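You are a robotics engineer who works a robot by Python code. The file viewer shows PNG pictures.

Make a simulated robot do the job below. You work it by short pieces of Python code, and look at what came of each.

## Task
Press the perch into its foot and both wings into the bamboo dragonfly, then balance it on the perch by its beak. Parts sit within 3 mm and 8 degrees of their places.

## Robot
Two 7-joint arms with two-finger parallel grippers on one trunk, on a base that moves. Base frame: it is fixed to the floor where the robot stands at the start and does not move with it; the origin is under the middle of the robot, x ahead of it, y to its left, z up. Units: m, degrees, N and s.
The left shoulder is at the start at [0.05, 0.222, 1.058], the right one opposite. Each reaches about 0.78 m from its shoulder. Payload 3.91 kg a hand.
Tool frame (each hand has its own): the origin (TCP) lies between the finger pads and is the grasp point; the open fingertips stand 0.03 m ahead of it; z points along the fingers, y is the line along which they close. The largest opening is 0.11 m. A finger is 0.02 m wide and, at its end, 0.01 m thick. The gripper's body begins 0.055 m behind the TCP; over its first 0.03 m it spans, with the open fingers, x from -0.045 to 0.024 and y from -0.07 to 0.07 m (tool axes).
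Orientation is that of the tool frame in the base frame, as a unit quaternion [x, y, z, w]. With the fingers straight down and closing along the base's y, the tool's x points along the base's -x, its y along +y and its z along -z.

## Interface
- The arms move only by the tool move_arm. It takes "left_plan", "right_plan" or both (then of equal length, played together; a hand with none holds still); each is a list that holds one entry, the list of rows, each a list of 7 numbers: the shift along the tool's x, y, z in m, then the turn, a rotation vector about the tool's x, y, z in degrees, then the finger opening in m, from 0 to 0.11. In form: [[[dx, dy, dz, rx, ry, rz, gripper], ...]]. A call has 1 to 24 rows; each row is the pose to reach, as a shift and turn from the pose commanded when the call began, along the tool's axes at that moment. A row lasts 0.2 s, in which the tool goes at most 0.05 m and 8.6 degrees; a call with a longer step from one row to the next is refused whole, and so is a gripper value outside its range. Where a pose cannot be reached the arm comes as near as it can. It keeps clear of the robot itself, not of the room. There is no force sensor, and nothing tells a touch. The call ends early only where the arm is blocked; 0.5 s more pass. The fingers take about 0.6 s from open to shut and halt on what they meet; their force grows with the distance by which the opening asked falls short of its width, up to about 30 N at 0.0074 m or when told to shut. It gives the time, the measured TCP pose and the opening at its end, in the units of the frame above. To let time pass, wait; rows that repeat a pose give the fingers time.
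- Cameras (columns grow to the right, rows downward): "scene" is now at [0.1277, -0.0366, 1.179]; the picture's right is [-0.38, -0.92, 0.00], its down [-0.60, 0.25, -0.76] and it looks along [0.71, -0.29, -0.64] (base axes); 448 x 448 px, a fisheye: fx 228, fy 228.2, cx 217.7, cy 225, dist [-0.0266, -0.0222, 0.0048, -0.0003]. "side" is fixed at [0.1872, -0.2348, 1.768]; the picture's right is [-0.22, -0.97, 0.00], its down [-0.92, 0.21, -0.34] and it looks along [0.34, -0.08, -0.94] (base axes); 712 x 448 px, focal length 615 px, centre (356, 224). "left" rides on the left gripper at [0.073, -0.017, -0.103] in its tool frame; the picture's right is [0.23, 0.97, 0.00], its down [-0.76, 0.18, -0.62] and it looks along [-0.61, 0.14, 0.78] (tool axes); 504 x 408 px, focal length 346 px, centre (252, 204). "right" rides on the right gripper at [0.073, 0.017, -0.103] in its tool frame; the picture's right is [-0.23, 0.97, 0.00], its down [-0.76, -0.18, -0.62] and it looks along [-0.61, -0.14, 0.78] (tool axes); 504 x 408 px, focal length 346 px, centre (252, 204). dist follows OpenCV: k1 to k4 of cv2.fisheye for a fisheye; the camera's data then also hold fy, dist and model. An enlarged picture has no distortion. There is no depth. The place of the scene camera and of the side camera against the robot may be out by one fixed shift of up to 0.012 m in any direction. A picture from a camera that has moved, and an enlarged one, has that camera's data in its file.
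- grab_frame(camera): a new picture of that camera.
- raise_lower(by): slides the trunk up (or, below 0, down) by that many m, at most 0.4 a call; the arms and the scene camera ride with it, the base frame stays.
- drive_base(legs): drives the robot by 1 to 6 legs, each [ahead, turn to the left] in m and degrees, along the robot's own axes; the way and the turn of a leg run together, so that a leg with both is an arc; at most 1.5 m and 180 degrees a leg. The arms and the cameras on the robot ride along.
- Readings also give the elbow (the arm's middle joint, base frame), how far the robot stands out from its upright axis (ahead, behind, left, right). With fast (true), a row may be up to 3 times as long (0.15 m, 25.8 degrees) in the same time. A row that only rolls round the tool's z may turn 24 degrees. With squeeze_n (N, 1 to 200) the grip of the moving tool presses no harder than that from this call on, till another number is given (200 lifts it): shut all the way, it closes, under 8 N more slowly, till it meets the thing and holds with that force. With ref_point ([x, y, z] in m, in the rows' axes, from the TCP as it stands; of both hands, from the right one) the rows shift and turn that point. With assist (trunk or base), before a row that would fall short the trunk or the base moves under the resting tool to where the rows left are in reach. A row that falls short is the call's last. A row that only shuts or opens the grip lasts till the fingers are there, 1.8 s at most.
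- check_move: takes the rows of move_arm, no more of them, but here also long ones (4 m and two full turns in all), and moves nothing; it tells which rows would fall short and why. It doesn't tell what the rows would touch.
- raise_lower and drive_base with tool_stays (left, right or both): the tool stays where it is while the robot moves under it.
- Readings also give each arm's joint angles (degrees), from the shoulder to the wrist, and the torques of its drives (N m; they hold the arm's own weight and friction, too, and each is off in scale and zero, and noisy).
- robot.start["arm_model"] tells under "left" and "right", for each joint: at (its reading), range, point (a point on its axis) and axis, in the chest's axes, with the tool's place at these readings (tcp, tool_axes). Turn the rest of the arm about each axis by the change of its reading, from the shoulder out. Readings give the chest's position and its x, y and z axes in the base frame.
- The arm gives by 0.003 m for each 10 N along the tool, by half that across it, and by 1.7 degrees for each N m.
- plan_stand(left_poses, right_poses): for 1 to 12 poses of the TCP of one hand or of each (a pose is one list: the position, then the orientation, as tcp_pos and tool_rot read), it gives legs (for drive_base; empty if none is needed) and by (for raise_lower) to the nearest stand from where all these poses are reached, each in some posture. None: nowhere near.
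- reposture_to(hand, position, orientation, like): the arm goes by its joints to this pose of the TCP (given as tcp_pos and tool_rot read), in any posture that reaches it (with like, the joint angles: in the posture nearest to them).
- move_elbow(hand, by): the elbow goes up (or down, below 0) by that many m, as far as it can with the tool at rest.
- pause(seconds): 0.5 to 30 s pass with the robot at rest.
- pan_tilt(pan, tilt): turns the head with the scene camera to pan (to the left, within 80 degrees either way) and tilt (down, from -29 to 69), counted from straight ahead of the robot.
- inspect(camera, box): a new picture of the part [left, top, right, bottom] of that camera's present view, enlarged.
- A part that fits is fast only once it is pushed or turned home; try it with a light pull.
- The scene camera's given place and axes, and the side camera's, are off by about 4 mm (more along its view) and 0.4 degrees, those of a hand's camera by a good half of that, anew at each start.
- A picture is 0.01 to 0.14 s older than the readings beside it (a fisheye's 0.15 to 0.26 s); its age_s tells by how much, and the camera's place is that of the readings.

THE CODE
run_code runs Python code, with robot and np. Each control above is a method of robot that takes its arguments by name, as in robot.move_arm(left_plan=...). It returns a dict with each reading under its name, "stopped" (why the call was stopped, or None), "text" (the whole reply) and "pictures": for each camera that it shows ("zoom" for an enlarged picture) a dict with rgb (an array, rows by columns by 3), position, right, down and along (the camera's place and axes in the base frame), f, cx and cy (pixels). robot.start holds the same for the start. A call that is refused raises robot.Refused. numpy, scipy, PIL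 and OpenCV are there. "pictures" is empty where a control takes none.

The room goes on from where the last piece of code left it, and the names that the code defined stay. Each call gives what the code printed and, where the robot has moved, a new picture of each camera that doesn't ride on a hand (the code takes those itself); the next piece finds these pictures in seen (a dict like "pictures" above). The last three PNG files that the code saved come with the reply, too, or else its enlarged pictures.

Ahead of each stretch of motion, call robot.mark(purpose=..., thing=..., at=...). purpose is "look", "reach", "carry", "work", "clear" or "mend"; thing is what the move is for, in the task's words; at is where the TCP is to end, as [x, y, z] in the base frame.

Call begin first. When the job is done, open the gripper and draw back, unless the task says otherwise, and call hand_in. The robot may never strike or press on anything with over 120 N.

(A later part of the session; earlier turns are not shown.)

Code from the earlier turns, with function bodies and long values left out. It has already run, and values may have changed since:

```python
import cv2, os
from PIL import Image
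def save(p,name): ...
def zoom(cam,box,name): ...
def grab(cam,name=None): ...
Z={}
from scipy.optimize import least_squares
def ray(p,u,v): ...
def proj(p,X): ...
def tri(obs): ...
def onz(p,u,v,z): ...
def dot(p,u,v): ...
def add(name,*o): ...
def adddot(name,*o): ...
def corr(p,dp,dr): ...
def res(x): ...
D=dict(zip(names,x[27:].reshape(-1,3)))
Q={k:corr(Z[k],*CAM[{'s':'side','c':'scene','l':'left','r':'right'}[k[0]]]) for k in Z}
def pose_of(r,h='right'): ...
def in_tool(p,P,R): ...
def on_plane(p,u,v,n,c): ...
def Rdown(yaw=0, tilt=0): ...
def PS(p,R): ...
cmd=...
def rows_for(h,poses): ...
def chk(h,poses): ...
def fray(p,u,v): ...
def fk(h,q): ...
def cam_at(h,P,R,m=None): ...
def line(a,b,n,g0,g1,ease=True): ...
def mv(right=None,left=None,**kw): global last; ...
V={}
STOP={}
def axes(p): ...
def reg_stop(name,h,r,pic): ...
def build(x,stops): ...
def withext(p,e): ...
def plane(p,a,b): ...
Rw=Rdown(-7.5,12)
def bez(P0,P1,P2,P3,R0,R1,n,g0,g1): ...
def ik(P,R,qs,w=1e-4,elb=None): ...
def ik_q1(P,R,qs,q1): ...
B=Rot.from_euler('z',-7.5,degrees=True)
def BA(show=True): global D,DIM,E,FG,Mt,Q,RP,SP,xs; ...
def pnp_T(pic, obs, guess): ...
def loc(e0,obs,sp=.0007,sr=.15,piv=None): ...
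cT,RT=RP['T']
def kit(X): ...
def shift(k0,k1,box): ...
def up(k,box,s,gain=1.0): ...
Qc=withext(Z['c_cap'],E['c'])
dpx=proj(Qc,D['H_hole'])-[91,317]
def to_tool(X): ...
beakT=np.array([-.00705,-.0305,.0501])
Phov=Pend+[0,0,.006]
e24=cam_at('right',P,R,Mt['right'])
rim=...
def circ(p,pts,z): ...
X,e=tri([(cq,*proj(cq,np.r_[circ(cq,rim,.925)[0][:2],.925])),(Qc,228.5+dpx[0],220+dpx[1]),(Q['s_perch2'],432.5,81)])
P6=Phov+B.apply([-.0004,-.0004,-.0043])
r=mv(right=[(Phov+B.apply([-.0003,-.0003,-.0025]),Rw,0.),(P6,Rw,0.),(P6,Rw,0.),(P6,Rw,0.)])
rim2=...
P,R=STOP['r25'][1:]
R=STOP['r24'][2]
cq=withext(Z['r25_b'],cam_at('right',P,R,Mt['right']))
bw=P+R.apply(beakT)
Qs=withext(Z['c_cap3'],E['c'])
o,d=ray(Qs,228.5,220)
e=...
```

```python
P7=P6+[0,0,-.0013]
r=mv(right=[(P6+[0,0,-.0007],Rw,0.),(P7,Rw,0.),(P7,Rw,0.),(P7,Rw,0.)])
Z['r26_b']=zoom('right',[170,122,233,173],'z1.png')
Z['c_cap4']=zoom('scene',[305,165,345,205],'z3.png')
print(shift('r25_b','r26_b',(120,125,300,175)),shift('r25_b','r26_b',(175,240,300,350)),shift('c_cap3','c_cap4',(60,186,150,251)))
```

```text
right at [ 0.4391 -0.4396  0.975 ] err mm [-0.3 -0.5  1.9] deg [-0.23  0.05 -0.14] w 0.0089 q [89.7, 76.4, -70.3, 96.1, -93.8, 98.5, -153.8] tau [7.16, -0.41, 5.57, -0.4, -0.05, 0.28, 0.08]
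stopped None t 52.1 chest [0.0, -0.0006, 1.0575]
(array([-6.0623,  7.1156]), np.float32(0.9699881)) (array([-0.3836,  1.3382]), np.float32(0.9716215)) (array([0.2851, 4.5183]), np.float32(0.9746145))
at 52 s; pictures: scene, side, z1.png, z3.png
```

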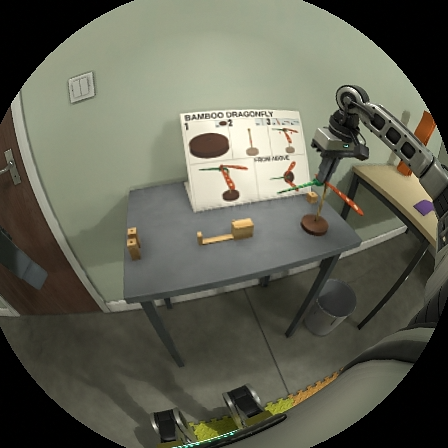

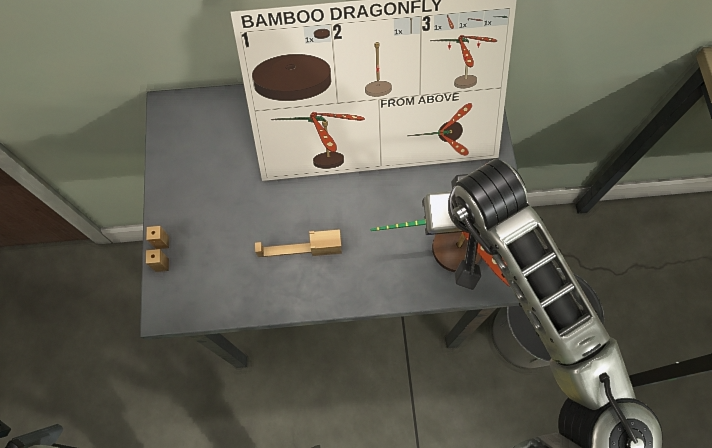

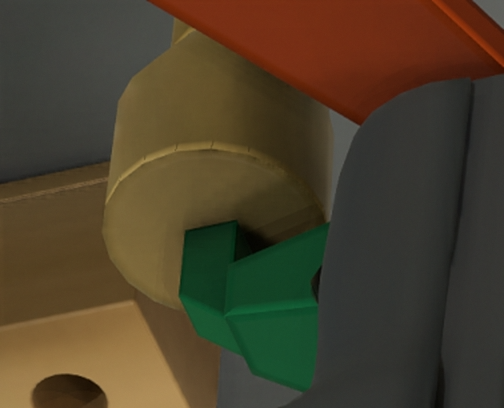

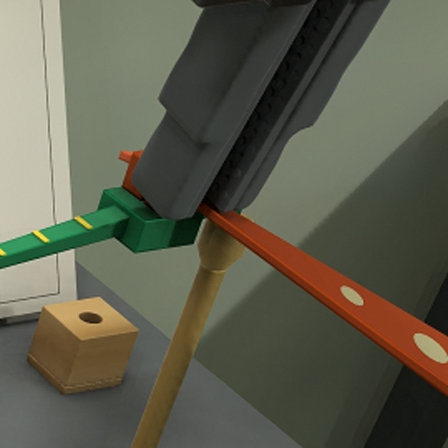

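```python
P8=P7+[0,0,.0007]
robot.mark(purpose='clear',thing='bamboo dragonfly',at=[float(v) for v in P8+[0,0,.06]])
r=mv(right=[(P8,Rw,0.),(P8,Rw,0.),(P8,Rw,.012),(P8,Rw,.016),(P8+[0,0,.0005],Rw,.020),(P8+[0,0,.002],Rw,.023),(P8+[0,0,.005],Rw,.024),(P8+[0,0,.010],Rw,.024)])
Z['r27_b']=zoom('right',[170,110,233,161],'z1.png')
Z['r27_p']=zoom('right',[150,60,350,222],'z2.png')
Z['c_cap5']=zoom('scene',[270,150,370,240],'z3.png')
```

```text
right at [ 0.4387 -0.4389  0.9837] err mm [-0.7  0.2 -0.1] deg [-0.01 -0.08 -0.11] w 0.0233 q [90.6, 76.0, -69.5, 95.4, -93.4, 100.1, -154.0] tau [8.85, -0.91, 6.69, -0.52, -0.09, 0.06, -0.08]
stopped None t 54.3 chest [0.0, -0.0008, 1.0574]
at 54 s; pictures: scene, side, z1.png, z2.png, z3.png
```

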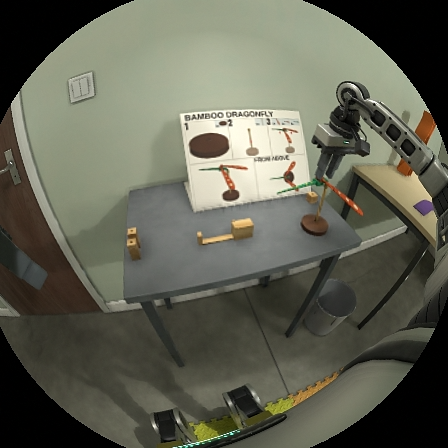

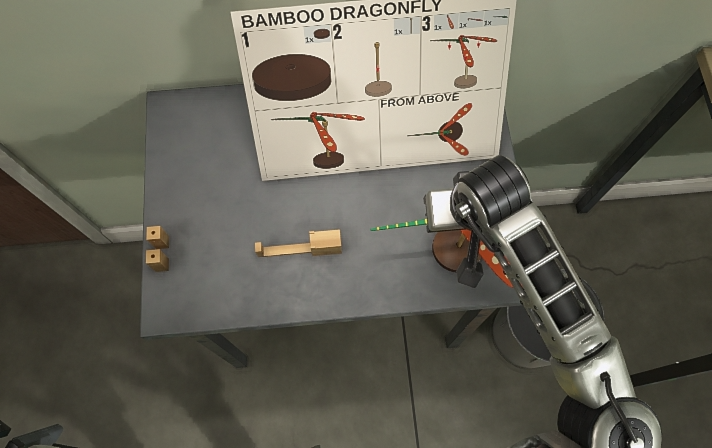

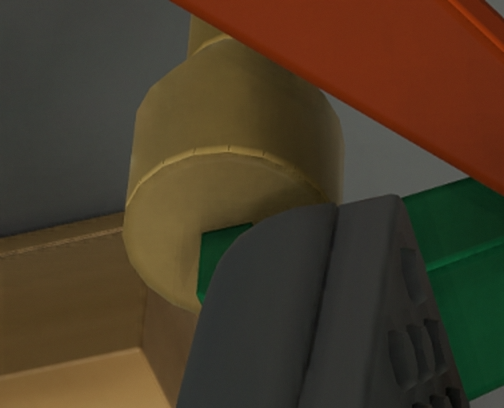

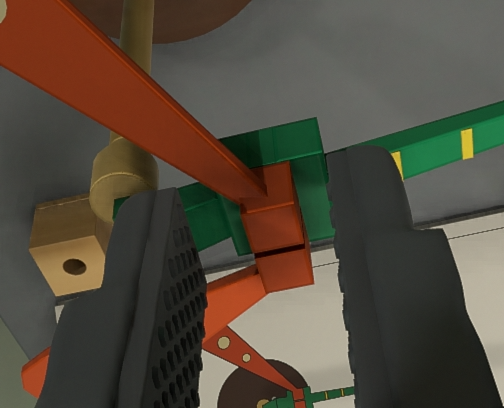

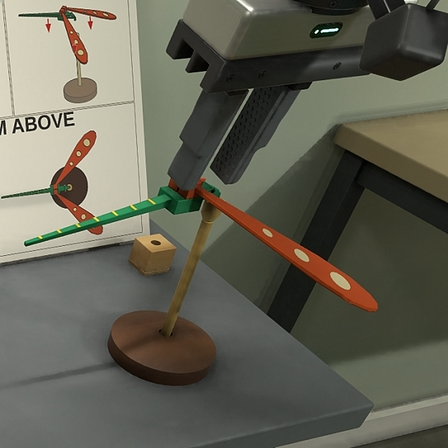

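```python
a=cmd['right'][0]; Pq=np.array([.36,-.29,1.05])
path=bez(a,a+[0,0,.06],Pq+[.03,-.06,.005],Pq,Rw,Rw,9,.024,.024)
path=[(p,R,.024+(.11-.024)*max(0,i-1)/7) for i,(p,R,g) in enumerate(path)]
t=chk('right',path); print(t,[(p[0].round(3).tolist(),round(p[2],3)) for p in path])
if t.startswith('every'):
    robot.mark(purpose='clear',thing='bamboo dragonfly',at=[float(v) for v in Pq])
    r=mv(right=path)
    Z['s_end0']=zoom('side',[355,140,555,300],'tmp.png')
    r=robot.pause(seconds=3); last=r
    Z['s_end']=zoom('side',[355,140,555,300],'z1.png')
    Z['s_end2']=zoom('side',[412,182,531,257],'z2.png')
    Z['c_end']=zoom('scene',[270,150,370,240],'z3.png')
    print(np.abs(cv2.GaussianBlur(Z['s_end']['rgb'].astype(np.float32)-Z['s_end0']['rgb'].astype(np.float32),(0,0),1.5)).max())
```

```text
every row is in reach [([0.439, -0.438, 0.994], 0.024), ([0.435, -0.431, 1.012], 0.024), ([0.426, -0.414, 1.028], 0.036), ([0.413, -0.391, 1.04], 0.049), ([0.399, -0.365, 1.047], 0.061), ([0.385, -0.339, 1.05], 0.073), ([0.374, -0.317, 1.051], 0.085), ([0.365, -0.3, 1.051], 0.098), ([0.36, -0.29, 1.05], 0.11)]
right at [ 0.3597 -0.2896  1.0486] err mm [-0.3  0.4 -1.4] deg [-0.36  0.05 -0.04] w 0.1097 q [103.8, 67.4, -67.2, 119.4, -77.8, 112.3, -118.5] tau [7.21, -1.55, 5.54, -1.52, -0.06, -0.03, -0.01]
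stopped None t 56.6 chest [-0.0005, 0.0011, 1.0562]
105.29613
at 60 s; pictures: scene, side, z1.png, z2.png, z3.png
```

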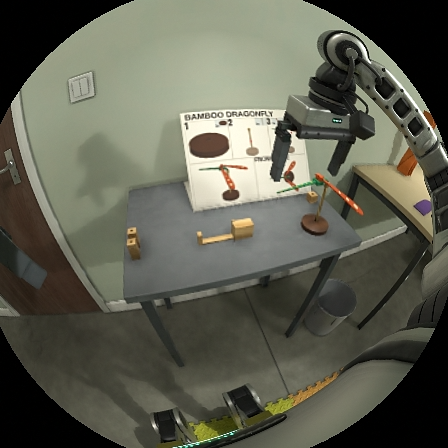

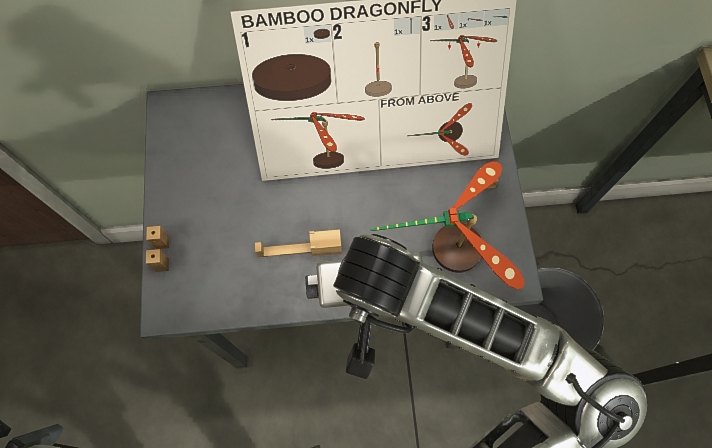

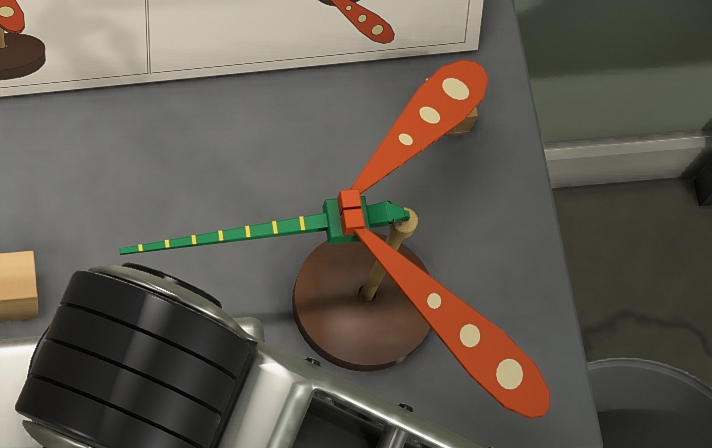

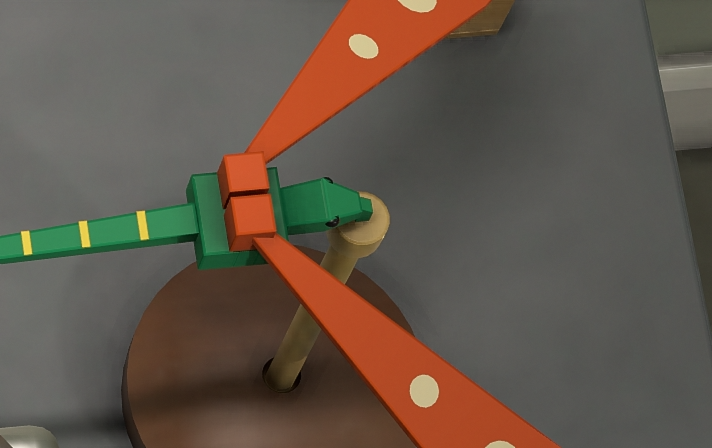

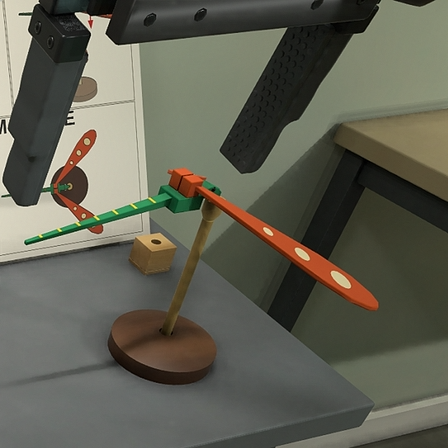

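```python
for nm,box in[('tail',(115,235,200,260)),('far wing',(430,55,495,125)),('near wing',(480,345,556,425)),('root',(320,185,420,245))]: print(nm,shift('s_end0','s_end',box))
Qe=withext(Z['s_end2'],E['s']); Qe1=withext(Z['s_end'],E['s']); Qce=withext(Z['c_end'],E['c'])
zc=.9256
c,_=circ(Qe,[(389,220),(380,199),(366,192),(381,239),(361,247),(343,240)],zc); print('cap',c)
nfb=onz(Qe,372,219,zc); print('beak centre - cap centre mm',(B.inv().apply(nfb-np.r_[c[:2],zc])+[.0016,.0016,0])*1000)
tail,e=tri([(Qe1,120,250.5),(Qce,24.5,241.5)]); print('tail',tail,e,'rel beak z',tail[2]-zc,'in cradle',D['tail'][2]-D['B_nfb'][2])
n3,e=tri([(Qe1,*dot(Z['s_end'],509,374)),(Qce,341,279)]); print('near dot',n3,e,'rel beak z',n3[2]-zc,'level would be',D['N3'][2]+.0012-D['B_nfb'][2])
print('perch lean mm',(np.r_[c[:2],zc]-onz(Qe,281.5,374,.8014))*1000)
print('holder',proj(Qce,D['H_hole']),'seen 155,241')
```

```text
tail (array([0.0051, 0.0024]), np.float32(0.9996894))
far wing (array([-0.0029,  0.0122]), np.float32(0.9997401))
near wing (array([ 0.0069, -0.0026]), np.float32(0.99952334))
root (array([-0.0047, -0.0027]), np.float32(0.9996915))
cap [ 0.4532 -0.471   0.0073]
beak centre - cap centre mm [ 1.1959 -1.3904  0.    ]
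tail [ 0.4732 -0.3227  0.9156] [0.2, 0.2] rel beak z -0.010034392281601301 in cradle -0.00997288350216341
near dot [ 0.3658 -0.5071  0.902 ] [0.1, 0.1] rel beak z -0.023598092361380663 level would be -0.025738163697071048
perch lean mm [ -0.3871   0.6102 124.2   ]
holder [155.7943 242.6676] seen 155,241
at 60 s; pictures: none, as the robot has not moved
```

```python
Z['s_end3']=zoom('side',[460,210,484,225],'z1.png')
V['rend']=grab('right','z2.png')
Qe3=withext(Z['s_end3'],E['s'])
cen=onz(Q['s_perch2'],432.5,81,zc); print(proj(Qe3,cen))
for n in('nfb','nft','fft'):
    print(n,'if centred',proj(Qe3,cen+RT.apply((kit(D['B_'+n])-[0,-31.4,-11.1])/1000)).round(0))
print('px per mm',proj(Qe3,cen+B.apply([.001,0,0]))-proj(Qe3,cen),proj(Qe3,cen+B.apply([0,.001,0]))-proj(Qe3,cen))
```

```text
[360.6694 240.3428]
nfb if centred [381. 254.]
nft if centred [393. 230.]
fft if centred [388. 198.]
px per mm [ -1.7096 -10.1473] [-10.774    0.9371]
at 60 s; pictures: z1.png, z2.png
```

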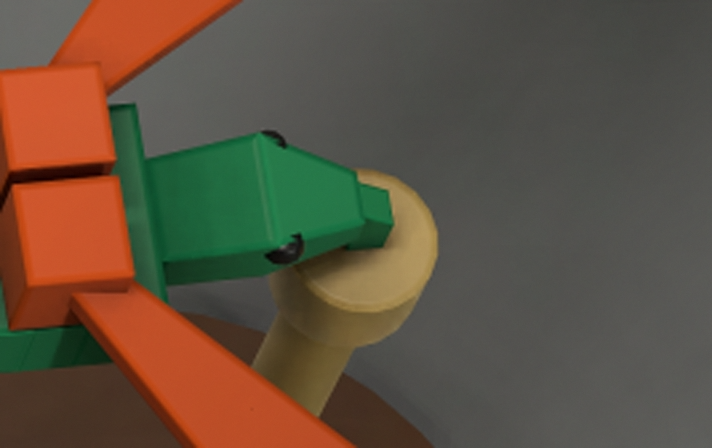

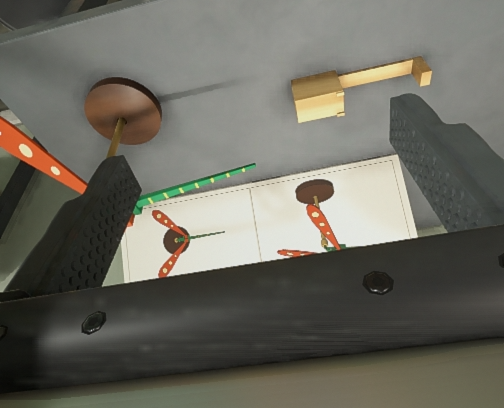

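Request:
hand_in()

```text
Handed in.
```

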